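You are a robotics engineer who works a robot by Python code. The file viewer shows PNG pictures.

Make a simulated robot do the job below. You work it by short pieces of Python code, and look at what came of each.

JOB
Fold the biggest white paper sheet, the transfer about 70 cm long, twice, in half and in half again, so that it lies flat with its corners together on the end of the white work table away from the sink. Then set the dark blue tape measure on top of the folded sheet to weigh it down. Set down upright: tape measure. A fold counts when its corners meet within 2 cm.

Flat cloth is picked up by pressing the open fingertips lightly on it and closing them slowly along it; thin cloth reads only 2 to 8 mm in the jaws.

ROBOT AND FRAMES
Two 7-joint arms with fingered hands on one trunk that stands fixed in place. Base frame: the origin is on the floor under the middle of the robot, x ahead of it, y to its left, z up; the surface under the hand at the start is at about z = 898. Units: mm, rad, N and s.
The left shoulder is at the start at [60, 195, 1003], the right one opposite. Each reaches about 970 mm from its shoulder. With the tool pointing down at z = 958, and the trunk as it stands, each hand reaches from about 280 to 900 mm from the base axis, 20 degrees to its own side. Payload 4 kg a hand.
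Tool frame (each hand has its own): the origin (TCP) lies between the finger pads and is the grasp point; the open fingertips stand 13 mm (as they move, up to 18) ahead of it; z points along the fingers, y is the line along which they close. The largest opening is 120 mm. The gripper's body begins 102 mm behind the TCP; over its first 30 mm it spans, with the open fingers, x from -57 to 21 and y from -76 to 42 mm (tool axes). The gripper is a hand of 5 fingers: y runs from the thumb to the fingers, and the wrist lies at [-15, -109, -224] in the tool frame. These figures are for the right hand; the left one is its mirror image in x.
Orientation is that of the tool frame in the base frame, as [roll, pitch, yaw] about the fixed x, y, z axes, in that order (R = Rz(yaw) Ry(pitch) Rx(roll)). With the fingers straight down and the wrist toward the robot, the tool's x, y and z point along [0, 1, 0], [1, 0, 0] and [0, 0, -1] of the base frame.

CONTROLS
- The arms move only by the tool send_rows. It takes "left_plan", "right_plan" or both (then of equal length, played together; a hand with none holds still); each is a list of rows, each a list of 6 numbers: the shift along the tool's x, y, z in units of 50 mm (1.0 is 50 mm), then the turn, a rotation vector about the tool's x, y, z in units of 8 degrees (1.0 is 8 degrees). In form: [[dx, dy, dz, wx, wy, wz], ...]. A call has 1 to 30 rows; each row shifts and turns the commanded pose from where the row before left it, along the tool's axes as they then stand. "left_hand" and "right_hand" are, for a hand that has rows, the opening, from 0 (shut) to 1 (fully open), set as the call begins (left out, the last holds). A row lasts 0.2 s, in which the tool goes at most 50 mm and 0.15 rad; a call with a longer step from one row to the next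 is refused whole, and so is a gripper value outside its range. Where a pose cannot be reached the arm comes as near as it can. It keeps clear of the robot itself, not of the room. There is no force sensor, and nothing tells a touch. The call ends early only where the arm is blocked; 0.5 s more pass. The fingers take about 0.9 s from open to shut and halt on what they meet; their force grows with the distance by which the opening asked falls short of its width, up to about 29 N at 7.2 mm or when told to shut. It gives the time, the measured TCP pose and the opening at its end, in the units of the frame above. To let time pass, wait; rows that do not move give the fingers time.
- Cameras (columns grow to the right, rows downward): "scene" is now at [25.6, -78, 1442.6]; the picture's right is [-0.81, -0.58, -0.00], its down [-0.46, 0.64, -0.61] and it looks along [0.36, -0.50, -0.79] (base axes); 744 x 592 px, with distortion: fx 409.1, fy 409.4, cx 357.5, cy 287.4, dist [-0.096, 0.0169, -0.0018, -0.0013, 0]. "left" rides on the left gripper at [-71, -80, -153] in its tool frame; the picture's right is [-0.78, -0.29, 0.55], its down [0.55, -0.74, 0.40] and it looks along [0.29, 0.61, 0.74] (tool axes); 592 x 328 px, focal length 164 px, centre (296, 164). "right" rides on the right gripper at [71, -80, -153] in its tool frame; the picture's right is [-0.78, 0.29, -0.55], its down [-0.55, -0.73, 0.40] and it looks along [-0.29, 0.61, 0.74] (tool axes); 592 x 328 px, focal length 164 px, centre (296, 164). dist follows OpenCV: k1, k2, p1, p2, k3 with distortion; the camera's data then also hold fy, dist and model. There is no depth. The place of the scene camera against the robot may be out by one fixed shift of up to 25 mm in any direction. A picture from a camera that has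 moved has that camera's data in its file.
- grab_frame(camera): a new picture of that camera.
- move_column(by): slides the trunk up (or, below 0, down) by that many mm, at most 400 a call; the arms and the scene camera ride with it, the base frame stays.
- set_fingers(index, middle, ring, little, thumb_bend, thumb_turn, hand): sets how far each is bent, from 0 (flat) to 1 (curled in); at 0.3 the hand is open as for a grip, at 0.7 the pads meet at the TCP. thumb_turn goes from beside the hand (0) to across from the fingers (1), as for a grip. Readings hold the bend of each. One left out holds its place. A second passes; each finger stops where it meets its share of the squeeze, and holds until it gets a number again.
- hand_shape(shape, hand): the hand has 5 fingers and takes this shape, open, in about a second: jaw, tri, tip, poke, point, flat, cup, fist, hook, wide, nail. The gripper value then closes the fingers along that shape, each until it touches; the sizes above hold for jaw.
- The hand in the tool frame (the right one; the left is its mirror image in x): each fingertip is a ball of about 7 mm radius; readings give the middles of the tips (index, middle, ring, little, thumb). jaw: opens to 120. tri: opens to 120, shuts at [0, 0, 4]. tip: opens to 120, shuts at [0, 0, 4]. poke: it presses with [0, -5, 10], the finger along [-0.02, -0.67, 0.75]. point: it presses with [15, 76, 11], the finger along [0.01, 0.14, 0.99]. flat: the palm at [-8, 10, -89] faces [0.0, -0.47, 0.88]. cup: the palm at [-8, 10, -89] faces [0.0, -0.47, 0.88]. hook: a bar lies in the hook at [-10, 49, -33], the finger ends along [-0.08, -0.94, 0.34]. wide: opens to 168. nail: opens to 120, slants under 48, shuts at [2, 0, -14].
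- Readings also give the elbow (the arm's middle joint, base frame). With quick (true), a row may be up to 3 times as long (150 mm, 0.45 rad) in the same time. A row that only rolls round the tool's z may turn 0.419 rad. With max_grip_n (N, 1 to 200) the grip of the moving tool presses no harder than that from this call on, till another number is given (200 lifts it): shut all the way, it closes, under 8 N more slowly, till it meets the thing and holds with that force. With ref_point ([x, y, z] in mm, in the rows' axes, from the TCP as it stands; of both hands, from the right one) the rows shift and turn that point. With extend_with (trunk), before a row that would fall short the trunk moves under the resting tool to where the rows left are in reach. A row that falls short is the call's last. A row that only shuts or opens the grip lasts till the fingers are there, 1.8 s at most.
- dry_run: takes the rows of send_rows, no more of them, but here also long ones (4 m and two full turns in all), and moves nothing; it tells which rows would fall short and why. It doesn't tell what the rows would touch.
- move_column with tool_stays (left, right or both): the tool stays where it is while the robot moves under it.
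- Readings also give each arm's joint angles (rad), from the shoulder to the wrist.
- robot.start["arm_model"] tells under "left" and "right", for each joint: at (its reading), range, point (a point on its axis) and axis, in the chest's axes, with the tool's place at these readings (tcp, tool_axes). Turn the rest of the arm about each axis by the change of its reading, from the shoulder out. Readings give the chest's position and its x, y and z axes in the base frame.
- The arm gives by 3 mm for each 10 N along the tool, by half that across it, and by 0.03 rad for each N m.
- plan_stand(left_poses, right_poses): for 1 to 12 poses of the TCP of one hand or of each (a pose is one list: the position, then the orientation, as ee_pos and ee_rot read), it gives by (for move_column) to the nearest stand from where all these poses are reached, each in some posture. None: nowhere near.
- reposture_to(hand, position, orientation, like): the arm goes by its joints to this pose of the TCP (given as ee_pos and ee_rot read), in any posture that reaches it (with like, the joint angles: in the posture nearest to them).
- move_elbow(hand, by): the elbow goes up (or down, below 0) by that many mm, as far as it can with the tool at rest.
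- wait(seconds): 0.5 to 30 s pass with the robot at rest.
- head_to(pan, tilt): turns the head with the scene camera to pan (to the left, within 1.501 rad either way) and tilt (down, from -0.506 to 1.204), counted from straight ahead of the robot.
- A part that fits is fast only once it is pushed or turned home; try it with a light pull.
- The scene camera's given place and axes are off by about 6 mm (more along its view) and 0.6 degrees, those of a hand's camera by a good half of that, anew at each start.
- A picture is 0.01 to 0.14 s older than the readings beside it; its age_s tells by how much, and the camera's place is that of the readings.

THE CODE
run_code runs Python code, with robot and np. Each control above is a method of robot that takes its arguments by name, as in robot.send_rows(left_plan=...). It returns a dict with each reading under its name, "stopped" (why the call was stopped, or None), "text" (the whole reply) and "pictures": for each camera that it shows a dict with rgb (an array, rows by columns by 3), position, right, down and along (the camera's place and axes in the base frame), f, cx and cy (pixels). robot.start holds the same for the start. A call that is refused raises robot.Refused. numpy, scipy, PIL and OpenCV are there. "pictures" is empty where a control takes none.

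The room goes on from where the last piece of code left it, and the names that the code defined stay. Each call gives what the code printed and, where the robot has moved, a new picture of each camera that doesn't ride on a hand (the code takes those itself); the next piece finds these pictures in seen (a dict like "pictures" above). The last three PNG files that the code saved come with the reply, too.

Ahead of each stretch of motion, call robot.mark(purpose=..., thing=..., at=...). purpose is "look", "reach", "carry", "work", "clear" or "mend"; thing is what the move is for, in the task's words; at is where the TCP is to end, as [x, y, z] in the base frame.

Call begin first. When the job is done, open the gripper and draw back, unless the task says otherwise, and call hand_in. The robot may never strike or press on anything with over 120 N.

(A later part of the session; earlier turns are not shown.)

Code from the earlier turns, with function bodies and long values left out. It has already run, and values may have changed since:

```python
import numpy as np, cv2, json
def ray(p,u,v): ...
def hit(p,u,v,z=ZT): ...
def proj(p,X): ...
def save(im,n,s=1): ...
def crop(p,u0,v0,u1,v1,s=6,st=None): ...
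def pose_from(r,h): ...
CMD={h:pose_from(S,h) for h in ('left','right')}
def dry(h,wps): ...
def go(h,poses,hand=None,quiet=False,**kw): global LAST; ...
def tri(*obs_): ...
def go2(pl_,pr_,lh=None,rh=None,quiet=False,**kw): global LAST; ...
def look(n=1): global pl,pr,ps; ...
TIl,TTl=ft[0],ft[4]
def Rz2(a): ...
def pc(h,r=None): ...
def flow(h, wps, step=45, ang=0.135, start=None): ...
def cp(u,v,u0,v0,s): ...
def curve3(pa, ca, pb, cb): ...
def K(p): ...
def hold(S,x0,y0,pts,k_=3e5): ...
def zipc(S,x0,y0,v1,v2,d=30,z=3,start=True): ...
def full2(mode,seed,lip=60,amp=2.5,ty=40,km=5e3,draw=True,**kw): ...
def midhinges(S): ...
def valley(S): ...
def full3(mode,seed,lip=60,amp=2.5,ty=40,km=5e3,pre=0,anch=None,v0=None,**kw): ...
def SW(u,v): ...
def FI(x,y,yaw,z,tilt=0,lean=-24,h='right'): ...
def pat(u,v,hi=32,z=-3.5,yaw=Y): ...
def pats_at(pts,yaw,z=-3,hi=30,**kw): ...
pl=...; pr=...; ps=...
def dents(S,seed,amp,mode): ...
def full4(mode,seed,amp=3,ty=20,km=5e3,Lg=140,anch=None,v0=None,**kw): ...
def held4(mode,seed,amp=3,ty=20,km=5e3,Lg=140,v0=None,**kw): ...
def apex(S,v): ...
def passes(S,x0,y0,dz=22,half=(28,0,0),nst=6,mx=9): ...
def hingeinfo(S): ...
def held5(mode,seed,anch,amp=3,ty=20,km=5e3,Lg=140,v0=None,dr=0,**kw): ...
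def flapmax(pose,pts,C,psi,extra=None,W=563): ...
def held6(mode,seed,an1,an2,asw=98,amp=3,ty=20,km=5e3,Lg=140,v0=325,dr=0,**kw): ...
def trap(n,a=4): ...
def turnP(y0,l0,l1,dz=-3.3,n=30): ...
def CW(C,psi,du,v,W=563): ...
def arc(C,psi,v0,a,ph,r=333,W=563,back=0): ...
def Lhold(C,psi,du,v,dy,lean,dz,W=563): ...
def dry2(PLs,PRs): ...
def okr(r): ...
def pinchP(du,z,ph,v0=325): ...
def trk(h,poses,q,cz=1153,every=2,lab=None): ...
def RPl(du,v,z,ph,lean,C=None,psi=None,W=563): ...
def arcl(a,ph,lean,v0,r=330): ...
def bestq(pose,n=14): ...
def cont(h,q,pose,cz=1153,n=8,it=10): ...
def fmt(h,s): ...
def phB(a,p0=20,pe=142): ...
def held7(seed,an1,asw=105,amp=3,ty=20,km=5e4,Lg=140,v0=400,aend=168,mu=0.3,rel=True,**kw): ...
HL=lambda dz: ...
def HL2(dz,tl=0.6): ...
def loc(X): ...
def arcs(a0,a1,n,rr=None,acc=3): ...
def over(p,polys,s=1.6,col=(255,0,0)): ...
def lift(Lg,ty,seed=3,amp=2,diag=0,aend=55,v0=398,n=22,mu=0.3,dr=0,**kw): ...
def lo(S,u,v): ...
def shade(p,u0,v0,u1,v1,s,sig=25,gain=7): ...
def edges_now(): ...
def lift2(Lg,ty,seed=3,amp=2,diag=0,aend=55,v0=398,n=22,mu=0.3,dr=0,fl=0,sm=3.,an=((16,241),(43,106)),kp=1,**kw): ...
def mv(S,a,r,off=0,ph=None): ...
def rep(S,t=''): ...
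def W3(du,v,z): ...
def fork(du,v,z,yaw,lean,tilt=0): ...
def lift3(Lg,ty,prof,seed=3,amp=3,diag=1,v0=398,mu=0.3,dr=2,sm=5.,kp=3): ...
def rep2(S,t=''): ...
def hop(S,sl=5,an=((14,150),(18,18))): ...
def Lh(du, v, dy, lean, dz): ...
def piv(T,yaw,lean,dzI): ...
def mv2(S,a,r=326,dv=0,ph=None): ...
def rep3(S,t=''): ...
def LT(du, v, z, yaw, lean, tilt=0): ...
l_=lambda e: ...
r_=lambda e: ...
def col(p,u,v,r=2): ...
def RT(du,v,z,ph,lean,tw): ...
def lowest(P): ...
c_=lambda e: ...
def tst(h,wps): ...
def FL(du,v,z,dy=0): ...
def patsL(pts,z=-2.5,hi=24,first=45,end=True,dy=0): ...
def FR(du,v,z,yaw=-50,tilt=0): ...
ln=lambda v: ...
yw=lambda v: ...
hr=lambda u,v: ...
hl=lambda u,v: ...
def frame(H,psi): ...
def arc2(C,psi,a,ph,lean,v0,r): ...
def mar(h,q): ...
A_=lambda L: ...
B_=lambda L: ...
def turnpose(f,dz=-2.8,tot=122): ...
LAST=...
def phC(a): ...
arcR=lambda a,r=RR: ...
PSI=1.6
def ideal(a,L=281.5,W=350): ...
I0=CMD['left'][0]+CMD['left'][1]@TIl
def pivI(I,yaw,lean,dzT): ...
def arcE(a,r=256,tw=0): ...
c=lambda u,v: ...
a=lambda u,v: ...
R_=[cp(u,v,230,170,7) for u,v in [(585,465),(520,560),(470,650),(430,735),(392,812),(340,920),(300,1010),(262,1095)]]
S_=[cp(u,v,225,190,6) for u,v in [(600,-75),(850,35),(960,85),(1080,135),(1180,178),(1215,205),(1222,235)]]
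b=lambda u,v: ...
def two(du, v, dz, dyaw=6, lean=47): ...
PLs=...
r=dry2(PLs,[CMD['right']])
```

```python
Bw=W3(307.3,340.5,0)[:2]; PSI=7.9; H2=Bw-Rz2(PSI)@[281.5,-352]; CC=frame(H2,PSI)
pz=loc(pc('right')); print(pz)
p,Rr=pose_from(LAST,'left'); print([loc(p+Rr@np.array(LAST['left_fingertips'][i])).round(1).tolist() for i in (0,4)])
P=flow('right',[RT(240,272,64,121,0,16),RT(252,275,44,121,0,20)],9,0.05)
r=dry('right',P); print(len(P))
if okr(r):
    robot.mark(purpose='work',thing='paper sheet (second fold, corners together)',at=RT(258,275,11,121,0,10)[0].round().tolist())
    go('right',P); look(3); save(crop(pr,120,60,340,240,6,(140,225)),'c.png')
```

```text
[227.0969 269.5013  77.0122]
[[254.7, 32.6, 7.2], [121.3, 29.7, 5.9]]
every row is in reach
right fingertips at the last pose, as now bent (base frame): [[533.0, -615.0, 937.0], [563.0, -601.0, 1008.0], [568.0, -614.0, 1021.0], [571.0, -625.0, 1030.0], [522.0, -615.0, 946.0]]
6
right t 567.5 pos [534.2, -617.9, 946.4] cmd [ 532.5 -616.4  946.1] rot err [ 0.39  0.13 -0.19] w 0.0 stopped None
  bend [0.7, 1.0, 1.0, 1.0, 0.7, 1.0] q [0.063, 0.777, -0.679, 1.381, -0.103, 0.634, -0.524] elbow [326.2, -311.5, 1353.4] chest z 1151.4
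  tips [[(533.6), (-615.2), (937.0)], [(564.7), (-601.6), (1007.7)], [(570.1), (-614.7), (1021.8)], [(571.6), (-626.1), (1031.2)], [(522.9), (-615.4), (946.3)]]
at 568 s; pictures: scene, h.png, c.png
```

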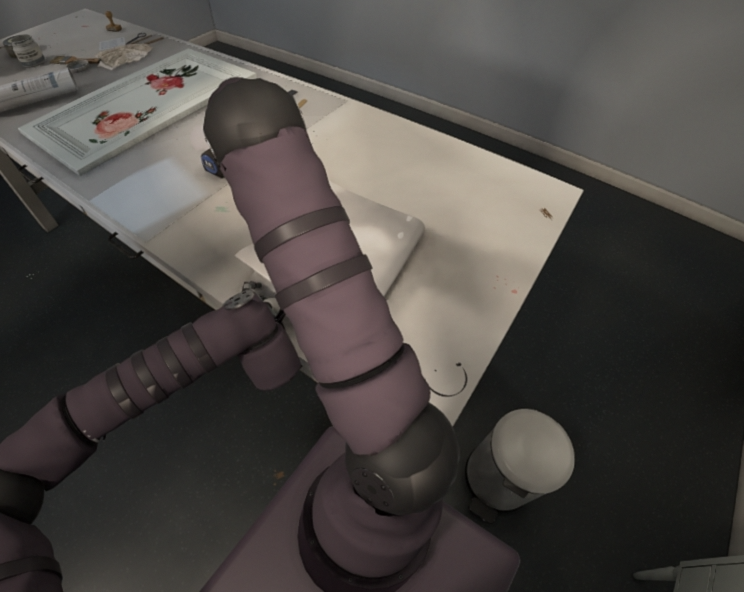

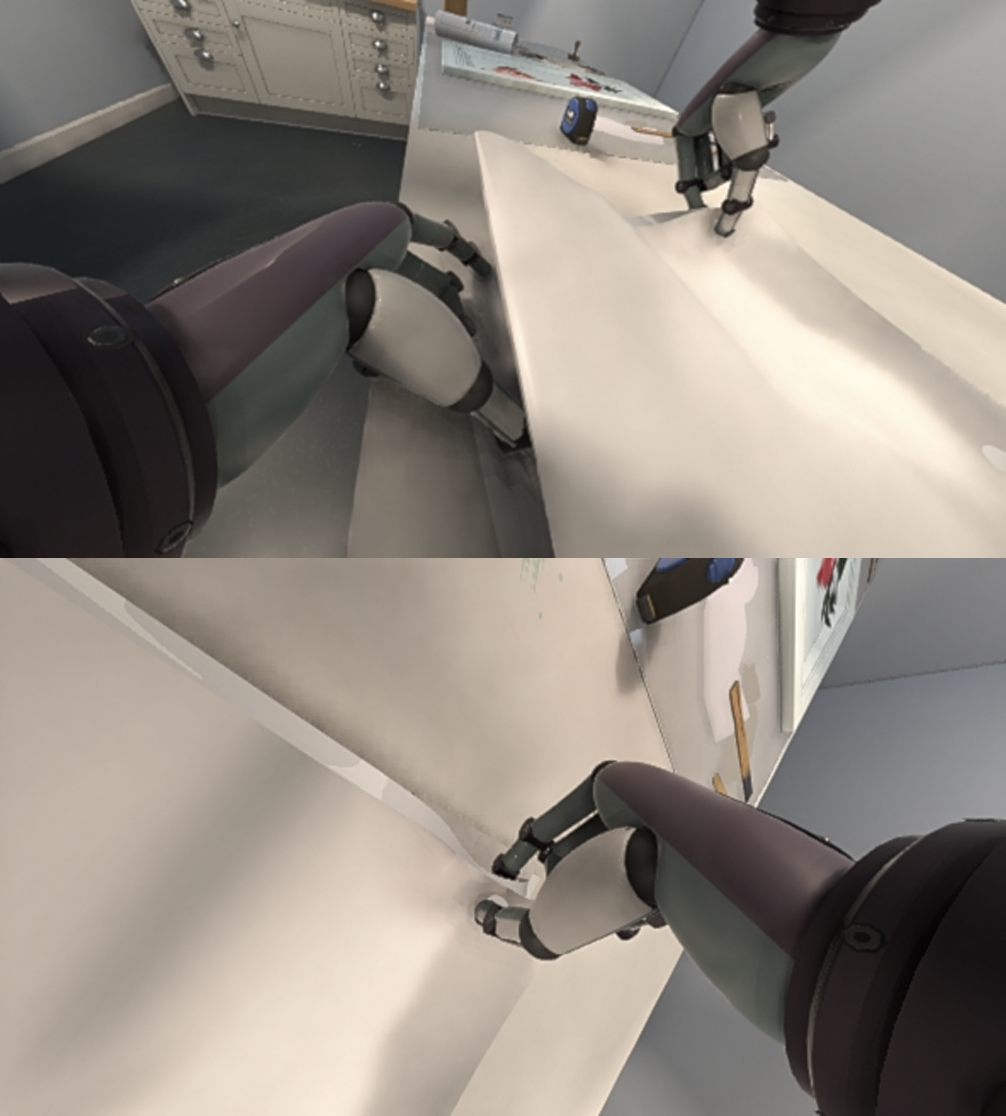

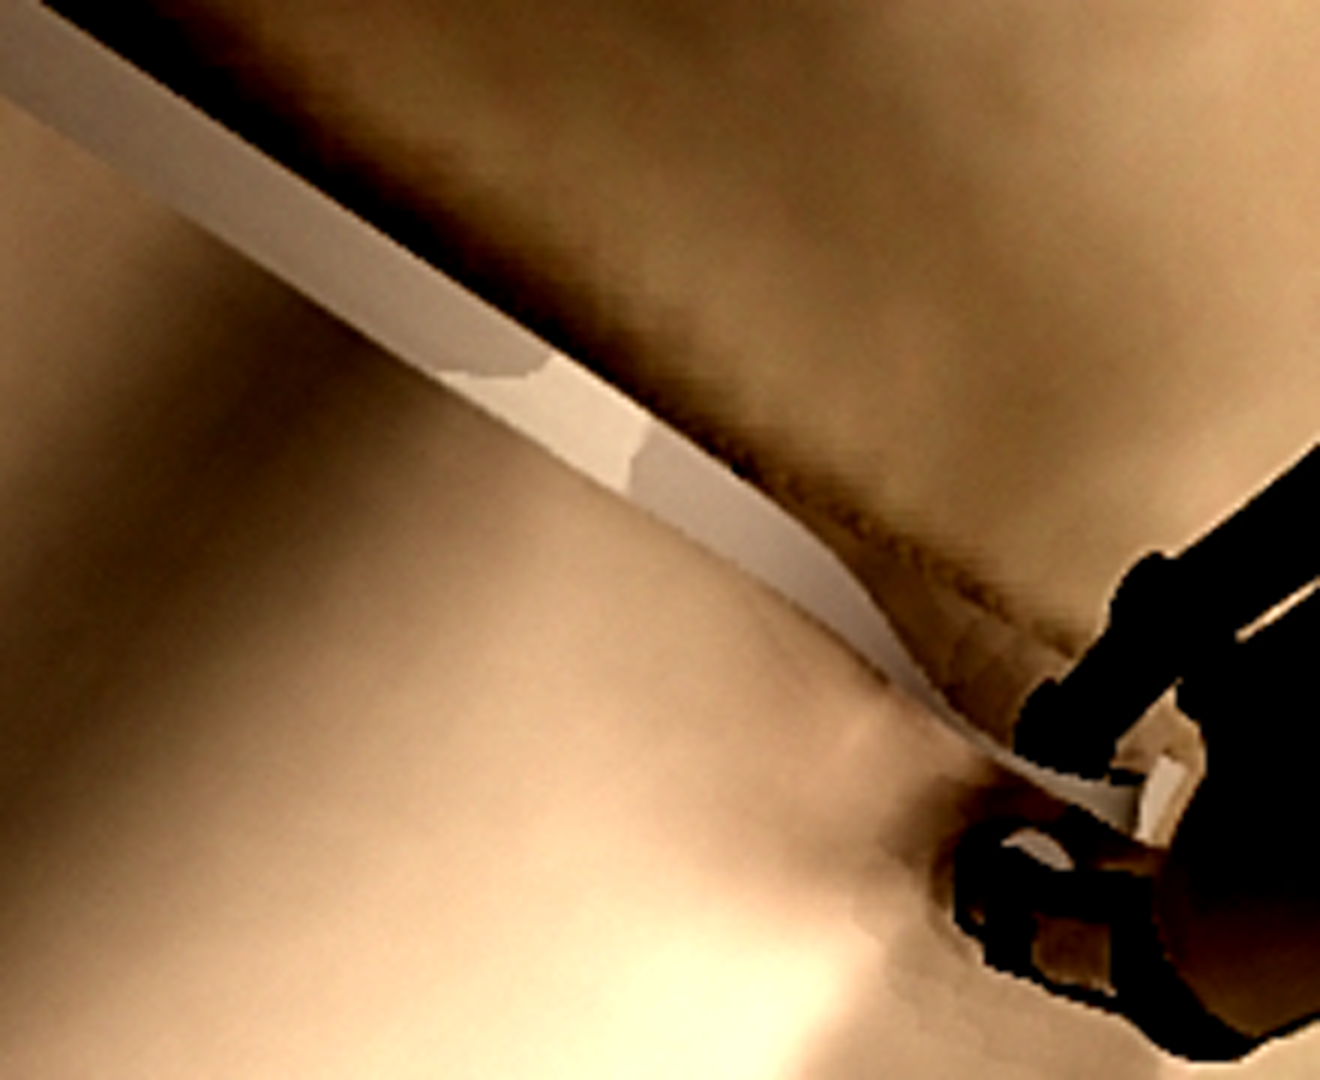

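```python
look(8)
c=lambda u,v:(pr,cp(u,v,120,60,6))
print('end edge',[loc(hit(pr,*c(*u)[1],900)).round(1).tolist() for u in [(800,500),(900,560),(990,612),(1070,655)]])
print('pinch',loc(pc('right')),'cam',loc(np.array(pr['position'])))
im=crop(pr,270,150,345,250,12,(100,225))
for du,v in ((281.5,352),(281.5,300),(240,352),(200,352)):
    u=(proj(pr,W3(du,v,0))[0]+.5-[270,150])*12-.5; cv2.circle(im,(int(u[0]),int(u[1])),4,(255,0,0),-1)
save(im,'c.png'); save(crop(pl,360,70,500,170,9,(100,235)),'a.png'); save(crop(ps,225,170,440,340,6,(80,215)),'b.png')
```

```text
end edge [[289.7, 219.7, 1.0], [290.7, 244.8, 1.0], [292.0, 270.6, 1.0], [294.0, 296.6, 1.0]]
pinch [252.2083 271.7903  42.659 ] cam [270.7279 150.6601 186.9508]
at 571 s; pictures: c.png, a.png, b.png
```

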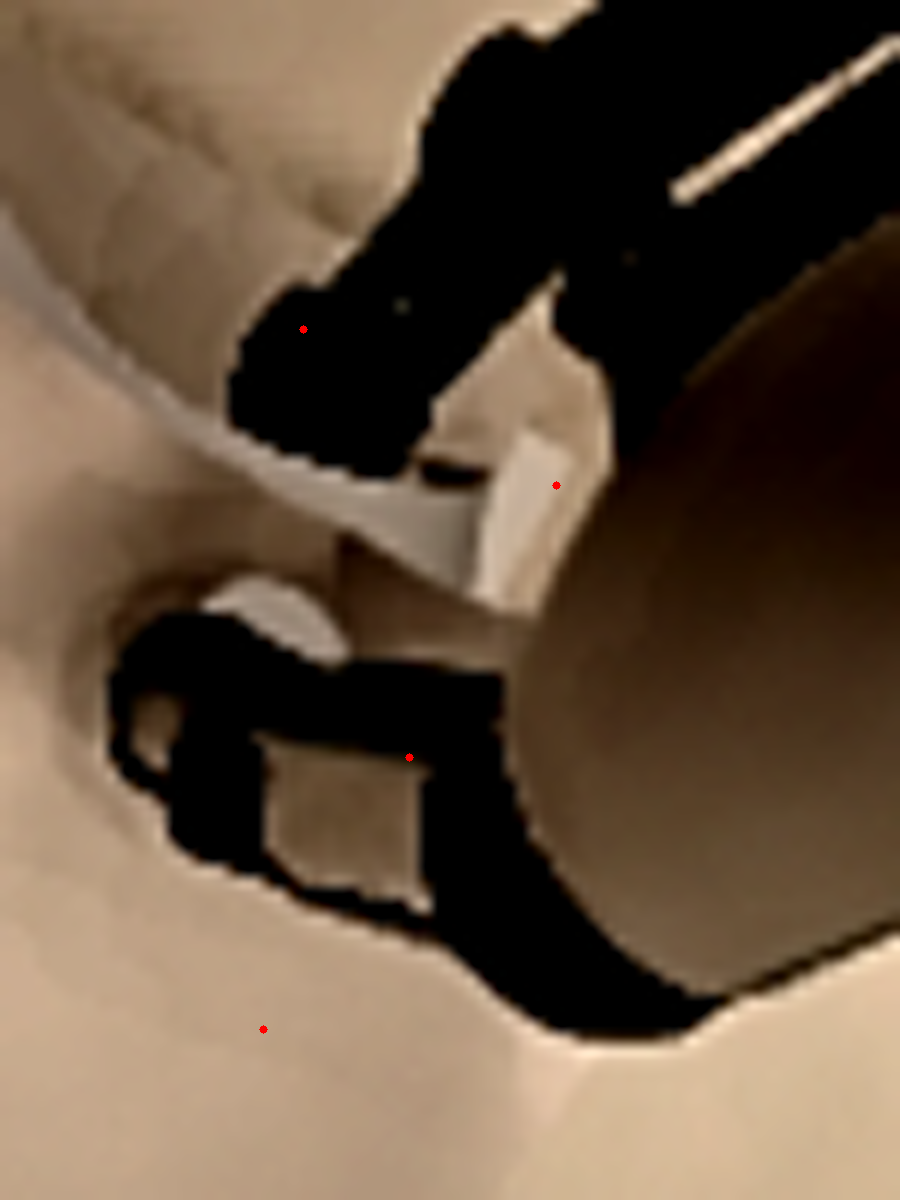

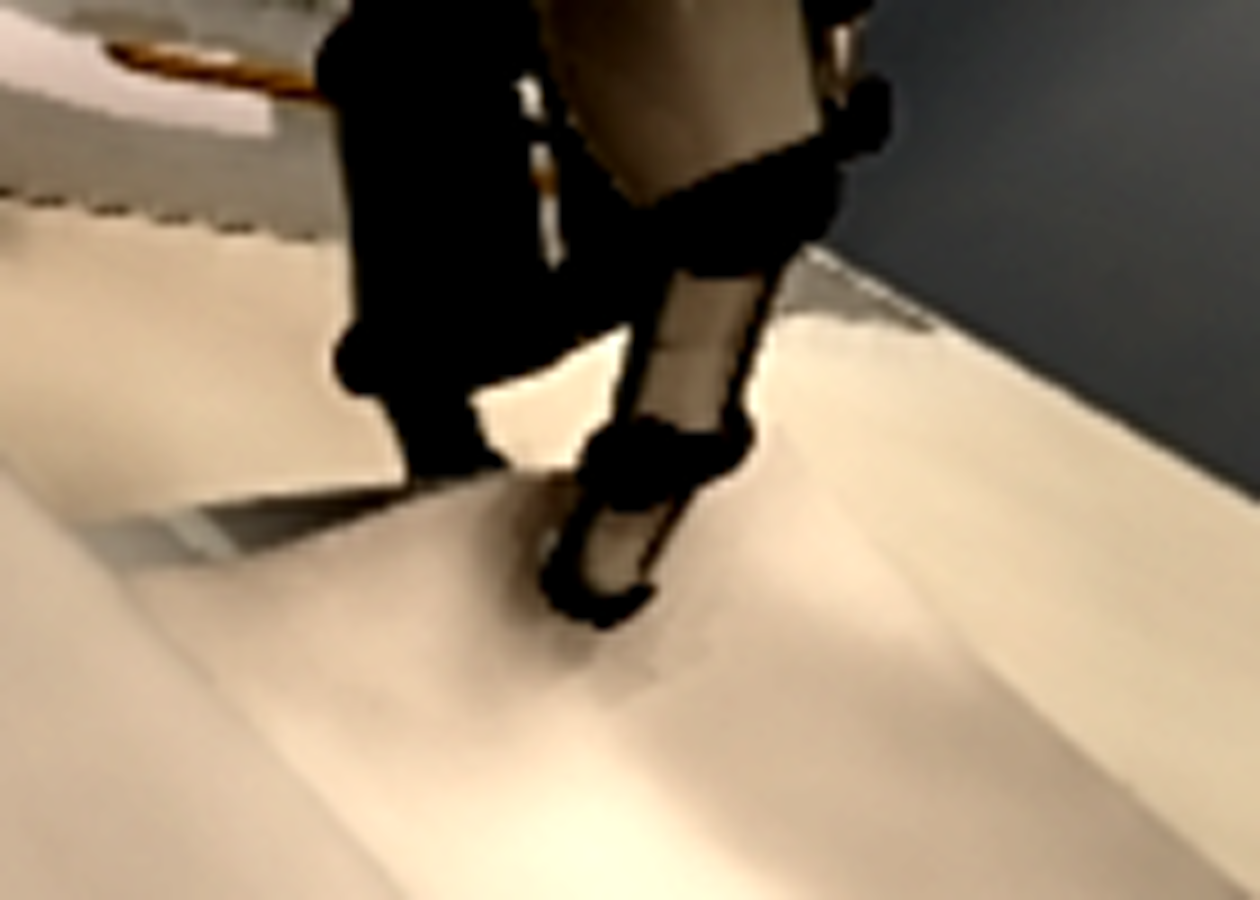

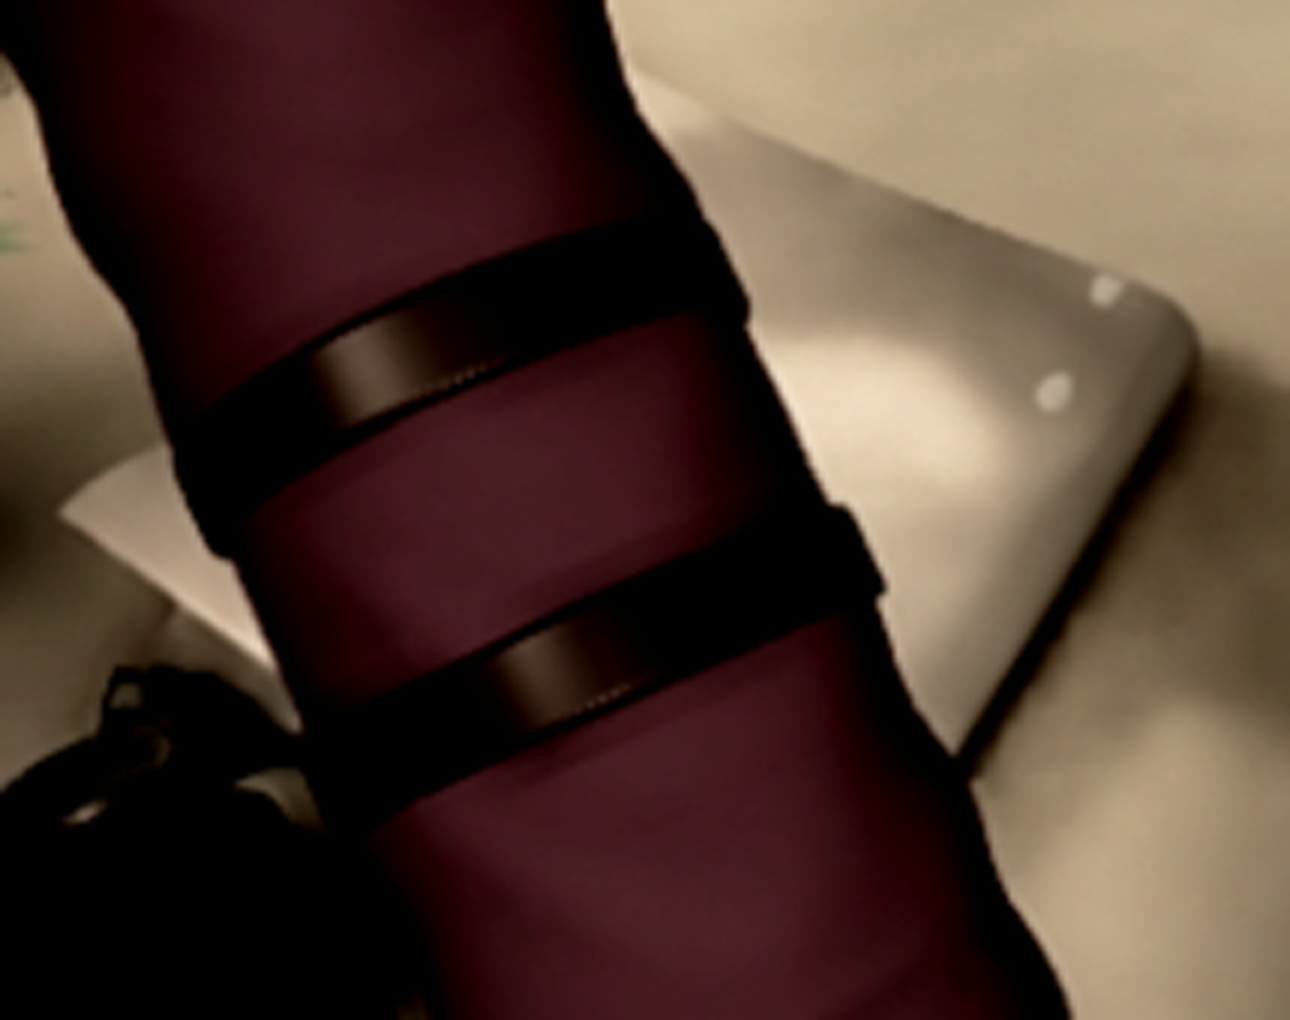

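```python
P=flow('right',[RT(264,277,42,121,0,27),RT(275,279,38,121,0,32)],7,0.05)
r=dry('right',P); print(len(P))
if okr(r):
    go('right',P); look(6)
    print('pinch',loc(pc('right')),'cam',loc(np.array(pr['position'])))
    im=crop(pr,190,90,350,260,7,(110,225))
    for du,v in ((295,346),(293,300),(291,250),(289,200),(250,348)):
        u=(proj(pr,W3(du,v,0))[0]+.5-[190,90])*7-.5; cv2.circle(im,(int(u[0]),int(u[1])),3,(255,0,0),-1)
    save(im,'c.png')
    p,Rr=pose_from(LAST,'left'); print([loc(p+Rr@np.array(LAST['left_fingertips'][i])).round(1).tolist() for i in (0,4)])
```

```text
every row is in reach
right fingertips at the last pose, as now bent (base frame): [[557.0, -617.0, 930.0], [586.0, -590.0, 997.0], [590.0, -600.0, 1013.0], [592.0, -608.0, 1024.0], [545.0, -615.0, 938.0]]
5
right t 574.3 pos [555.8, -616.7, 941.1] cmd [ 555.8 -616.7  939.7] rot err [0.37 0.06 0.04] w 0.0 stopped None
  bend [0.7, 1.0, 1.0, 1.0, 0.7, 1.0] q [-0.122, 0.935, -0.902, 1.45, -0.164, 0.454, -0.311] elbow [361.2, -255.3, 1335.2] chest z 1151.4
  tips [[(555.5), (-616.0), (931.4)], [(585.1), (-588.4), (998.5)], [(589.9), (-598.4), (1015.1)], [(590.9), (-607.6), (1026.8)], [(545.3), (-615.0), (940.5)]]
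pinch [274.0833 275.0227  36.9605] cam [298.3569 128.861  151.4761]
[[256.0, 33.2, 5.7], [118.7, 28.3, 6.7]]
at 575 s; pictures: scene, h.png, c.png
```

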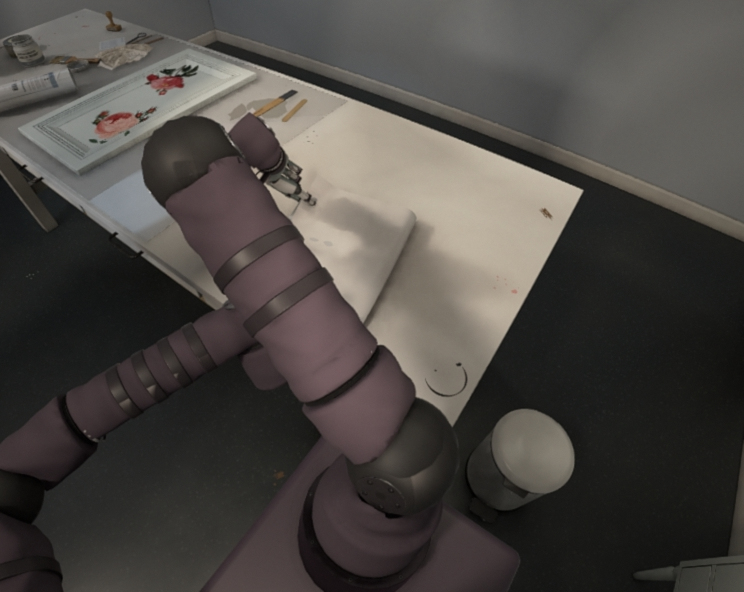

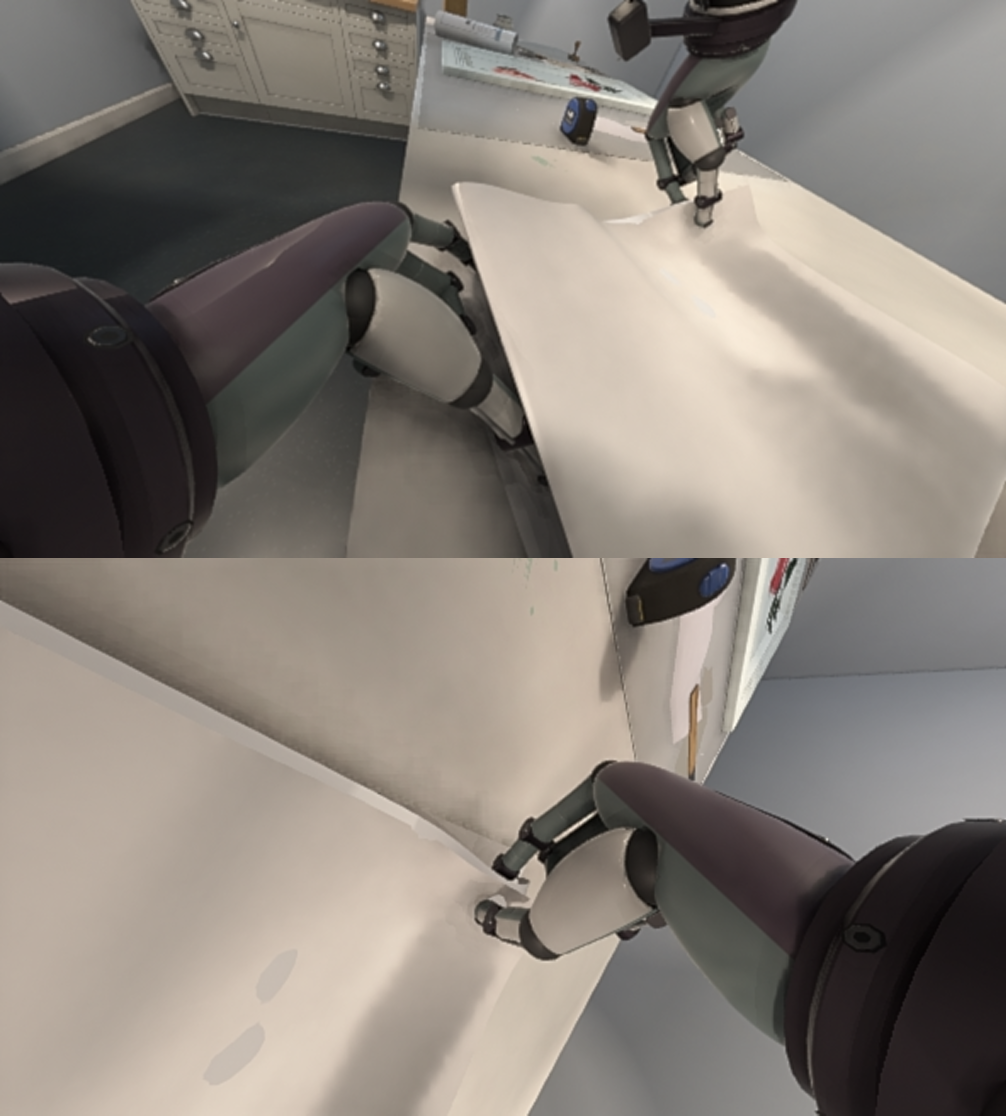

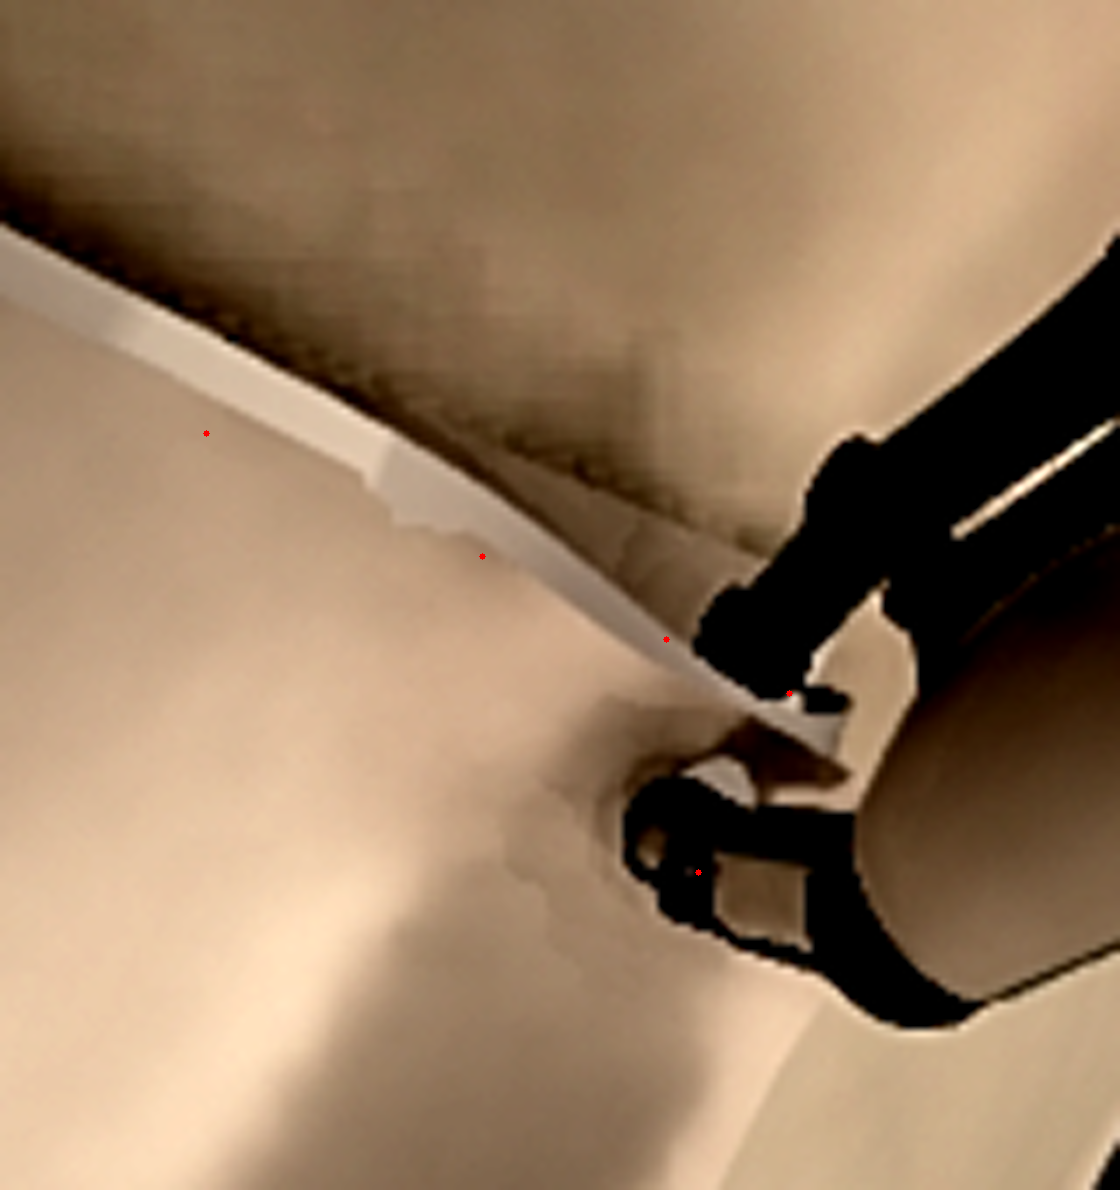

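```python
c=lambda u,v:(pr,cp(u,v,190,90,7))
print('end edge',[loc(hit(pr,*c(*u)[1],900)).round(1).tolist() for u in [(400,415),(480,447),(620,497),(760,556)]])
save(crop(ps,255,160,440,340,7,(90,215)),'b.png'); save(crop(pl,220,90,592,328,4,(40,225)),'a.png')
print(LAST['left_bend'],loc(np.array(pl['position'])))
```

```text
end edge [[304.1, 222.7, 1.0], [306.2, 237.8, 1.0], [311.6, 269.2, 1.0], [317.1, 311.6, 1.0]]
[0.3, 0.93, 0.95, 0.96, 0.0, 0.97] [102.8799 -32.1281 162.0442]
at 575 s; pictures: b.png, a.png
```

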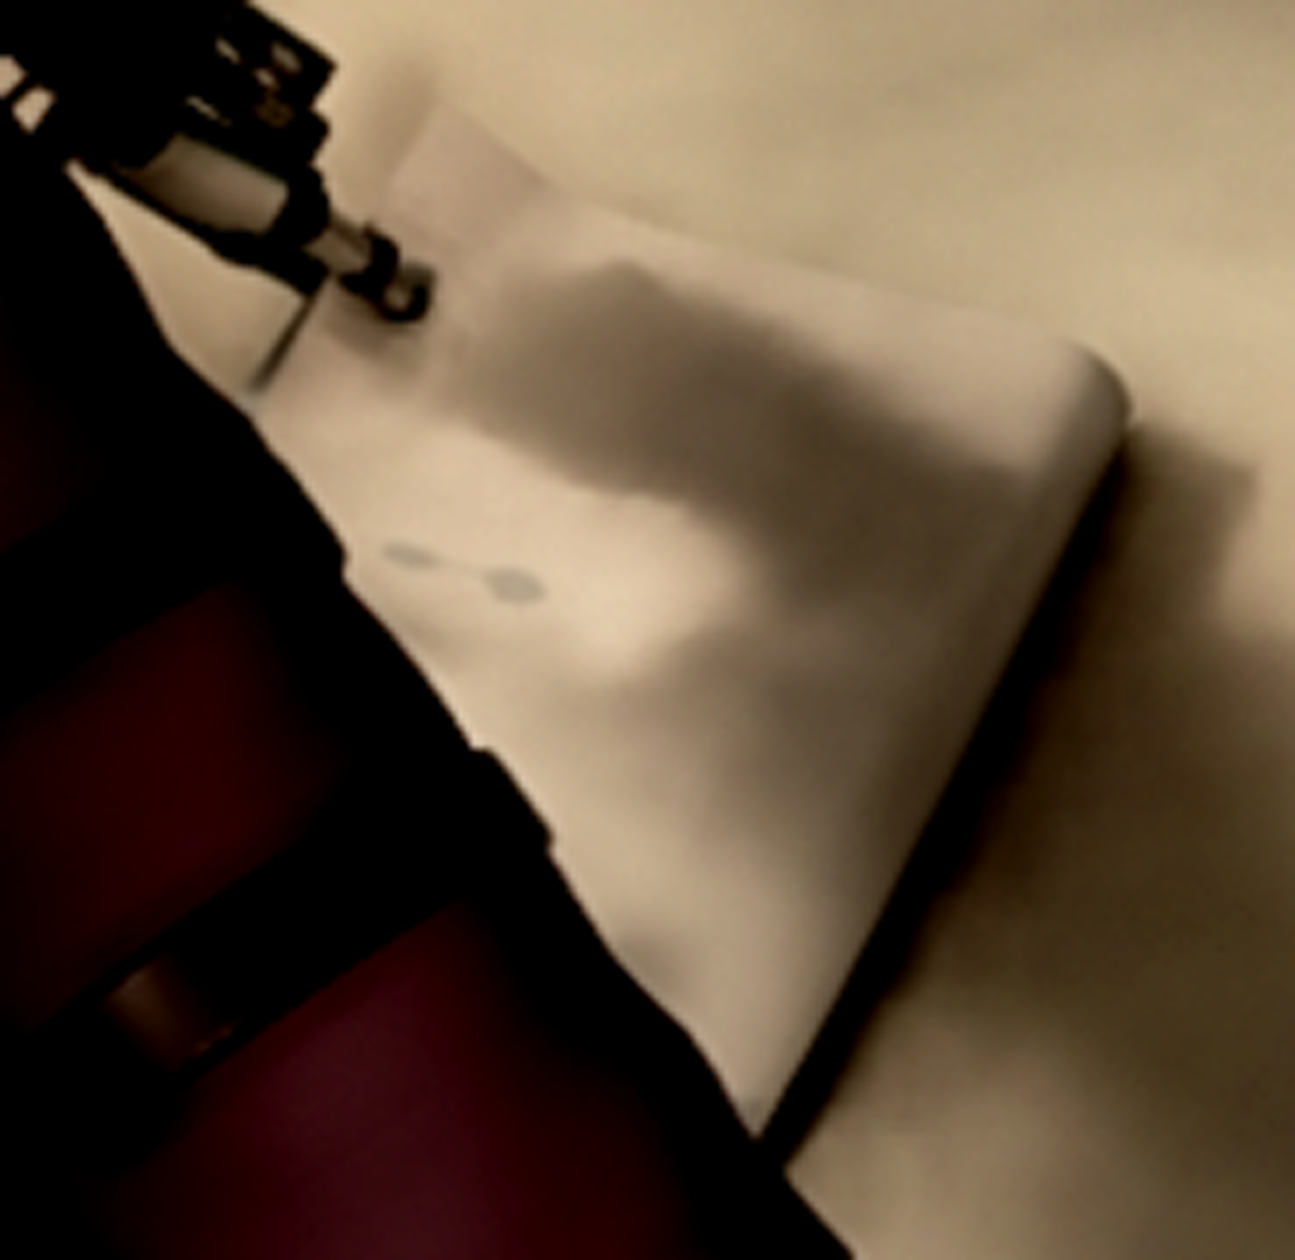

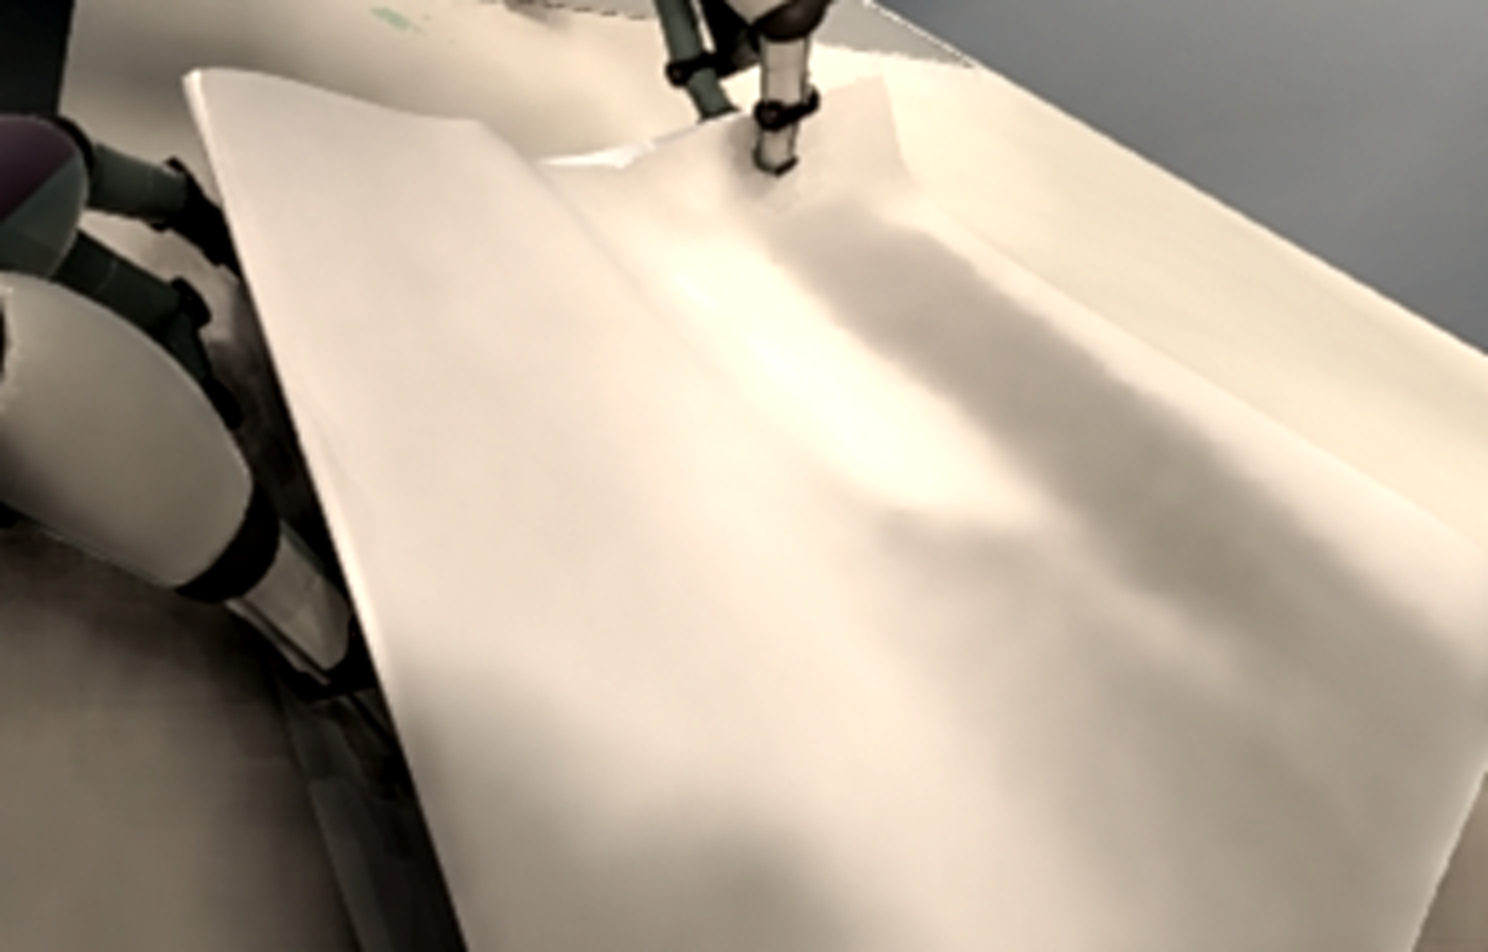

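```python
a=lambda u,v:(pl,cp(u,v,220,90,4)); b=lambda u,v:(ps,cp(u,v,255,160,7))
save(crop(pl,225,120,350,328,5,(30,150)),'a.png')
print('base near edge',[loc(hit(pl,*a(*u)[1],902)).round(1).tolist() for u in [(275,680),(310,790),(360,945)]])
X,e=tri(a(880,75),b(437,100)); print('C',loc(X).round(1),e)
X,e=tri(a(880,75),b(437,100),c(845,773)); print('C',loc(X).round(1),e)
print('hinge sil',[loc(hit(ps,*b(*u)[1],z)).round().tolist() for u,z in [((760,1135),912),((900,870),915),((1030,610),918),((1128,430),920)]])
print('hinge sil L',[loc(hit(pl,*a(*u)[1],z)).round().tolist() for u,z in [((1418,950),912),((1485,770),915)]])
d=ray(pl,*a(187,75)[1]); o_=np.array(pl['position']); print('F ray',[loc(o_+d*t).round().tolist() for t in range(180,250,10)])
```

```text
base near edge [[133.4, 4.1, 3.0], [112.8, 5.5, 3.0], [89.1, 7.4, 3.0]]
C [290.2 337.9  69.8] [[-0.0, -0.0], [0.0, -0.0]]
C [287.4 326.1  61.9] [[-6.1, 4.4], [-1.3, 5.7], [16.6, 9.9]]
hinge sil [[18.0, 52.0, 13.0], [23.0, 151.0, 16.0], [30.0, 262.0, 19.0], [34.0, 351.0, 21.0]]
hinge sil L [[17.0, 230.0, 13.0], [27.0, 309.0, 16.0]]
F ray [[258.0, 3.0, 77.0], [266.0, 5.0, 72.0], [275.0, 7.0, 68.0], [283.0, 9.0, 63.0], [292.0, 11.0, 58.0], [301.0, 13.0, 53.0], [309.0, 15.0, 49.0]]
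at 575 s; pictures: a.png
```

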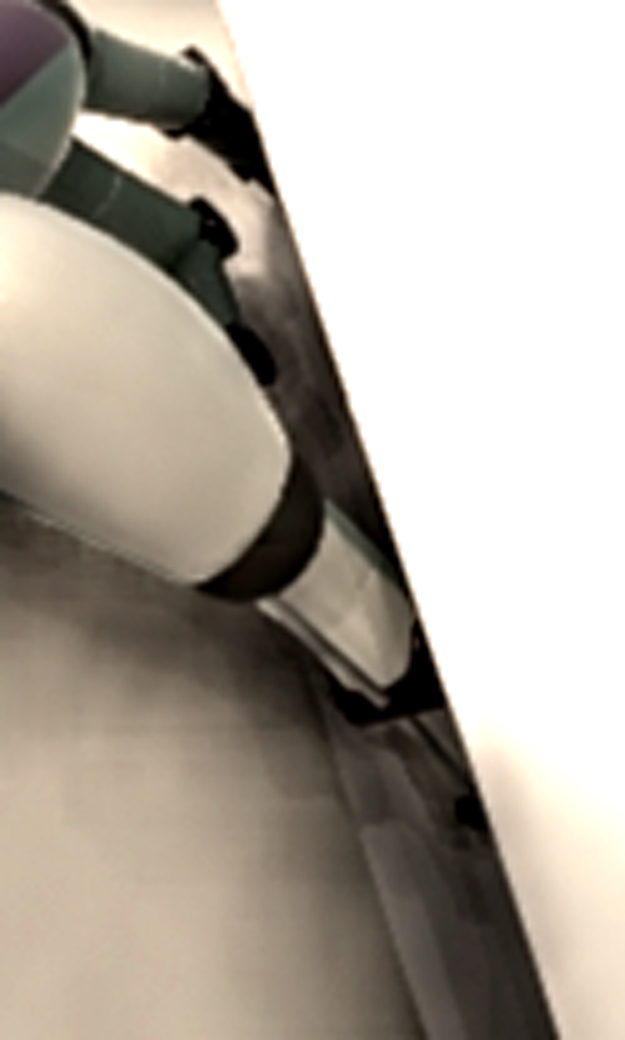

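```python
def basepose():
    im=crop(pr,190,90,350,260,7,(110,225)); return im
P=flow('right',[RT(283,259,28,121,0,28)],6,0.05)
PLs=[pivI(CMD['left'][0]+CMD['left'][1]@TIl+[0,0,-2],PSI-0.3,47,2)]
print(loc(CMD['left'][0]+CMD['left'][1]@TIl),loc(PLs[0][0]+PLs[0][1]@TIl),loc(CMD['left'][0]+CMD['left'][1]@TTl),loc(PLs[0][0]+PLs[0][1]@TTl))
r=dry2(PLs,P); print(len(P))
if okr(r):
    go2(PLs,P); look(6)
    print('pinch',loc(pc('right')),'cam',loc(np.array(pr['position'])))
    save(basepose(),'c.png'); save(crop(ps,255,160,440,340,7,(90,215)),'b.png')
```

```text
[254.4628  36.1498   4.5   ] [254.4628  36.1498   2.5   ] [120.3546  31.8836   4.5   ] [120.3695  31.8837   4.5019]
every row is in reach
4
left t 578.3 pos [431.0, -385.6, 906.9] cmd [ 430.6 -386.7  903.8] rot err [-0.79 -0.33  0.12] w 113.2 stopped None
  bend [0.3, 0.93, 0.95, 0.96, 0.0, 0.97] q [-0.065, 1.763, 1.216, 1.752, 0.433, -1.318, -0.717] elbow [399.9, 115.8, 1097.2] chest z 1151.4
  tips [[(497.9), (-380.1), (905.4)], [(416.2), (-340.3), (939.5)], [(411.7), (-323.1), (933.7)], [(408.2), (-308.6), (929.7)], [(361.7), (-394.2), (905.5)]]
right t 578.3 pos [560.9, -596.7, 928.4] cmd [ 560.9 -595.8  929.8] rot err [ 0.38  0.16 -0.07] w 0.0 stopped None
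  bend [0.7, 1.0, 1.0, 1.0, 0.7, 1.0] q [-0.093, 0.911, -0.824, 1.433, -0.155, 0.497, -0.353] elbow [356.7, -260.9, 1334.2] chest z 1151.4
  tips [[(560.4), (-595.4), (918.7)], [(590.3), (-571.5), (987.1)], [(595.6), (-582.5), (1003.0)], [(597.1), (-592.4), (1014.0)], [(550.3), (-595.3), (928.1)]]
pinch [281.7983 255.7094  24.4316] cam [304.0079 116.7955 151.5178]
at 579 s; pictures: scene, h.png, c.png, b.png
```

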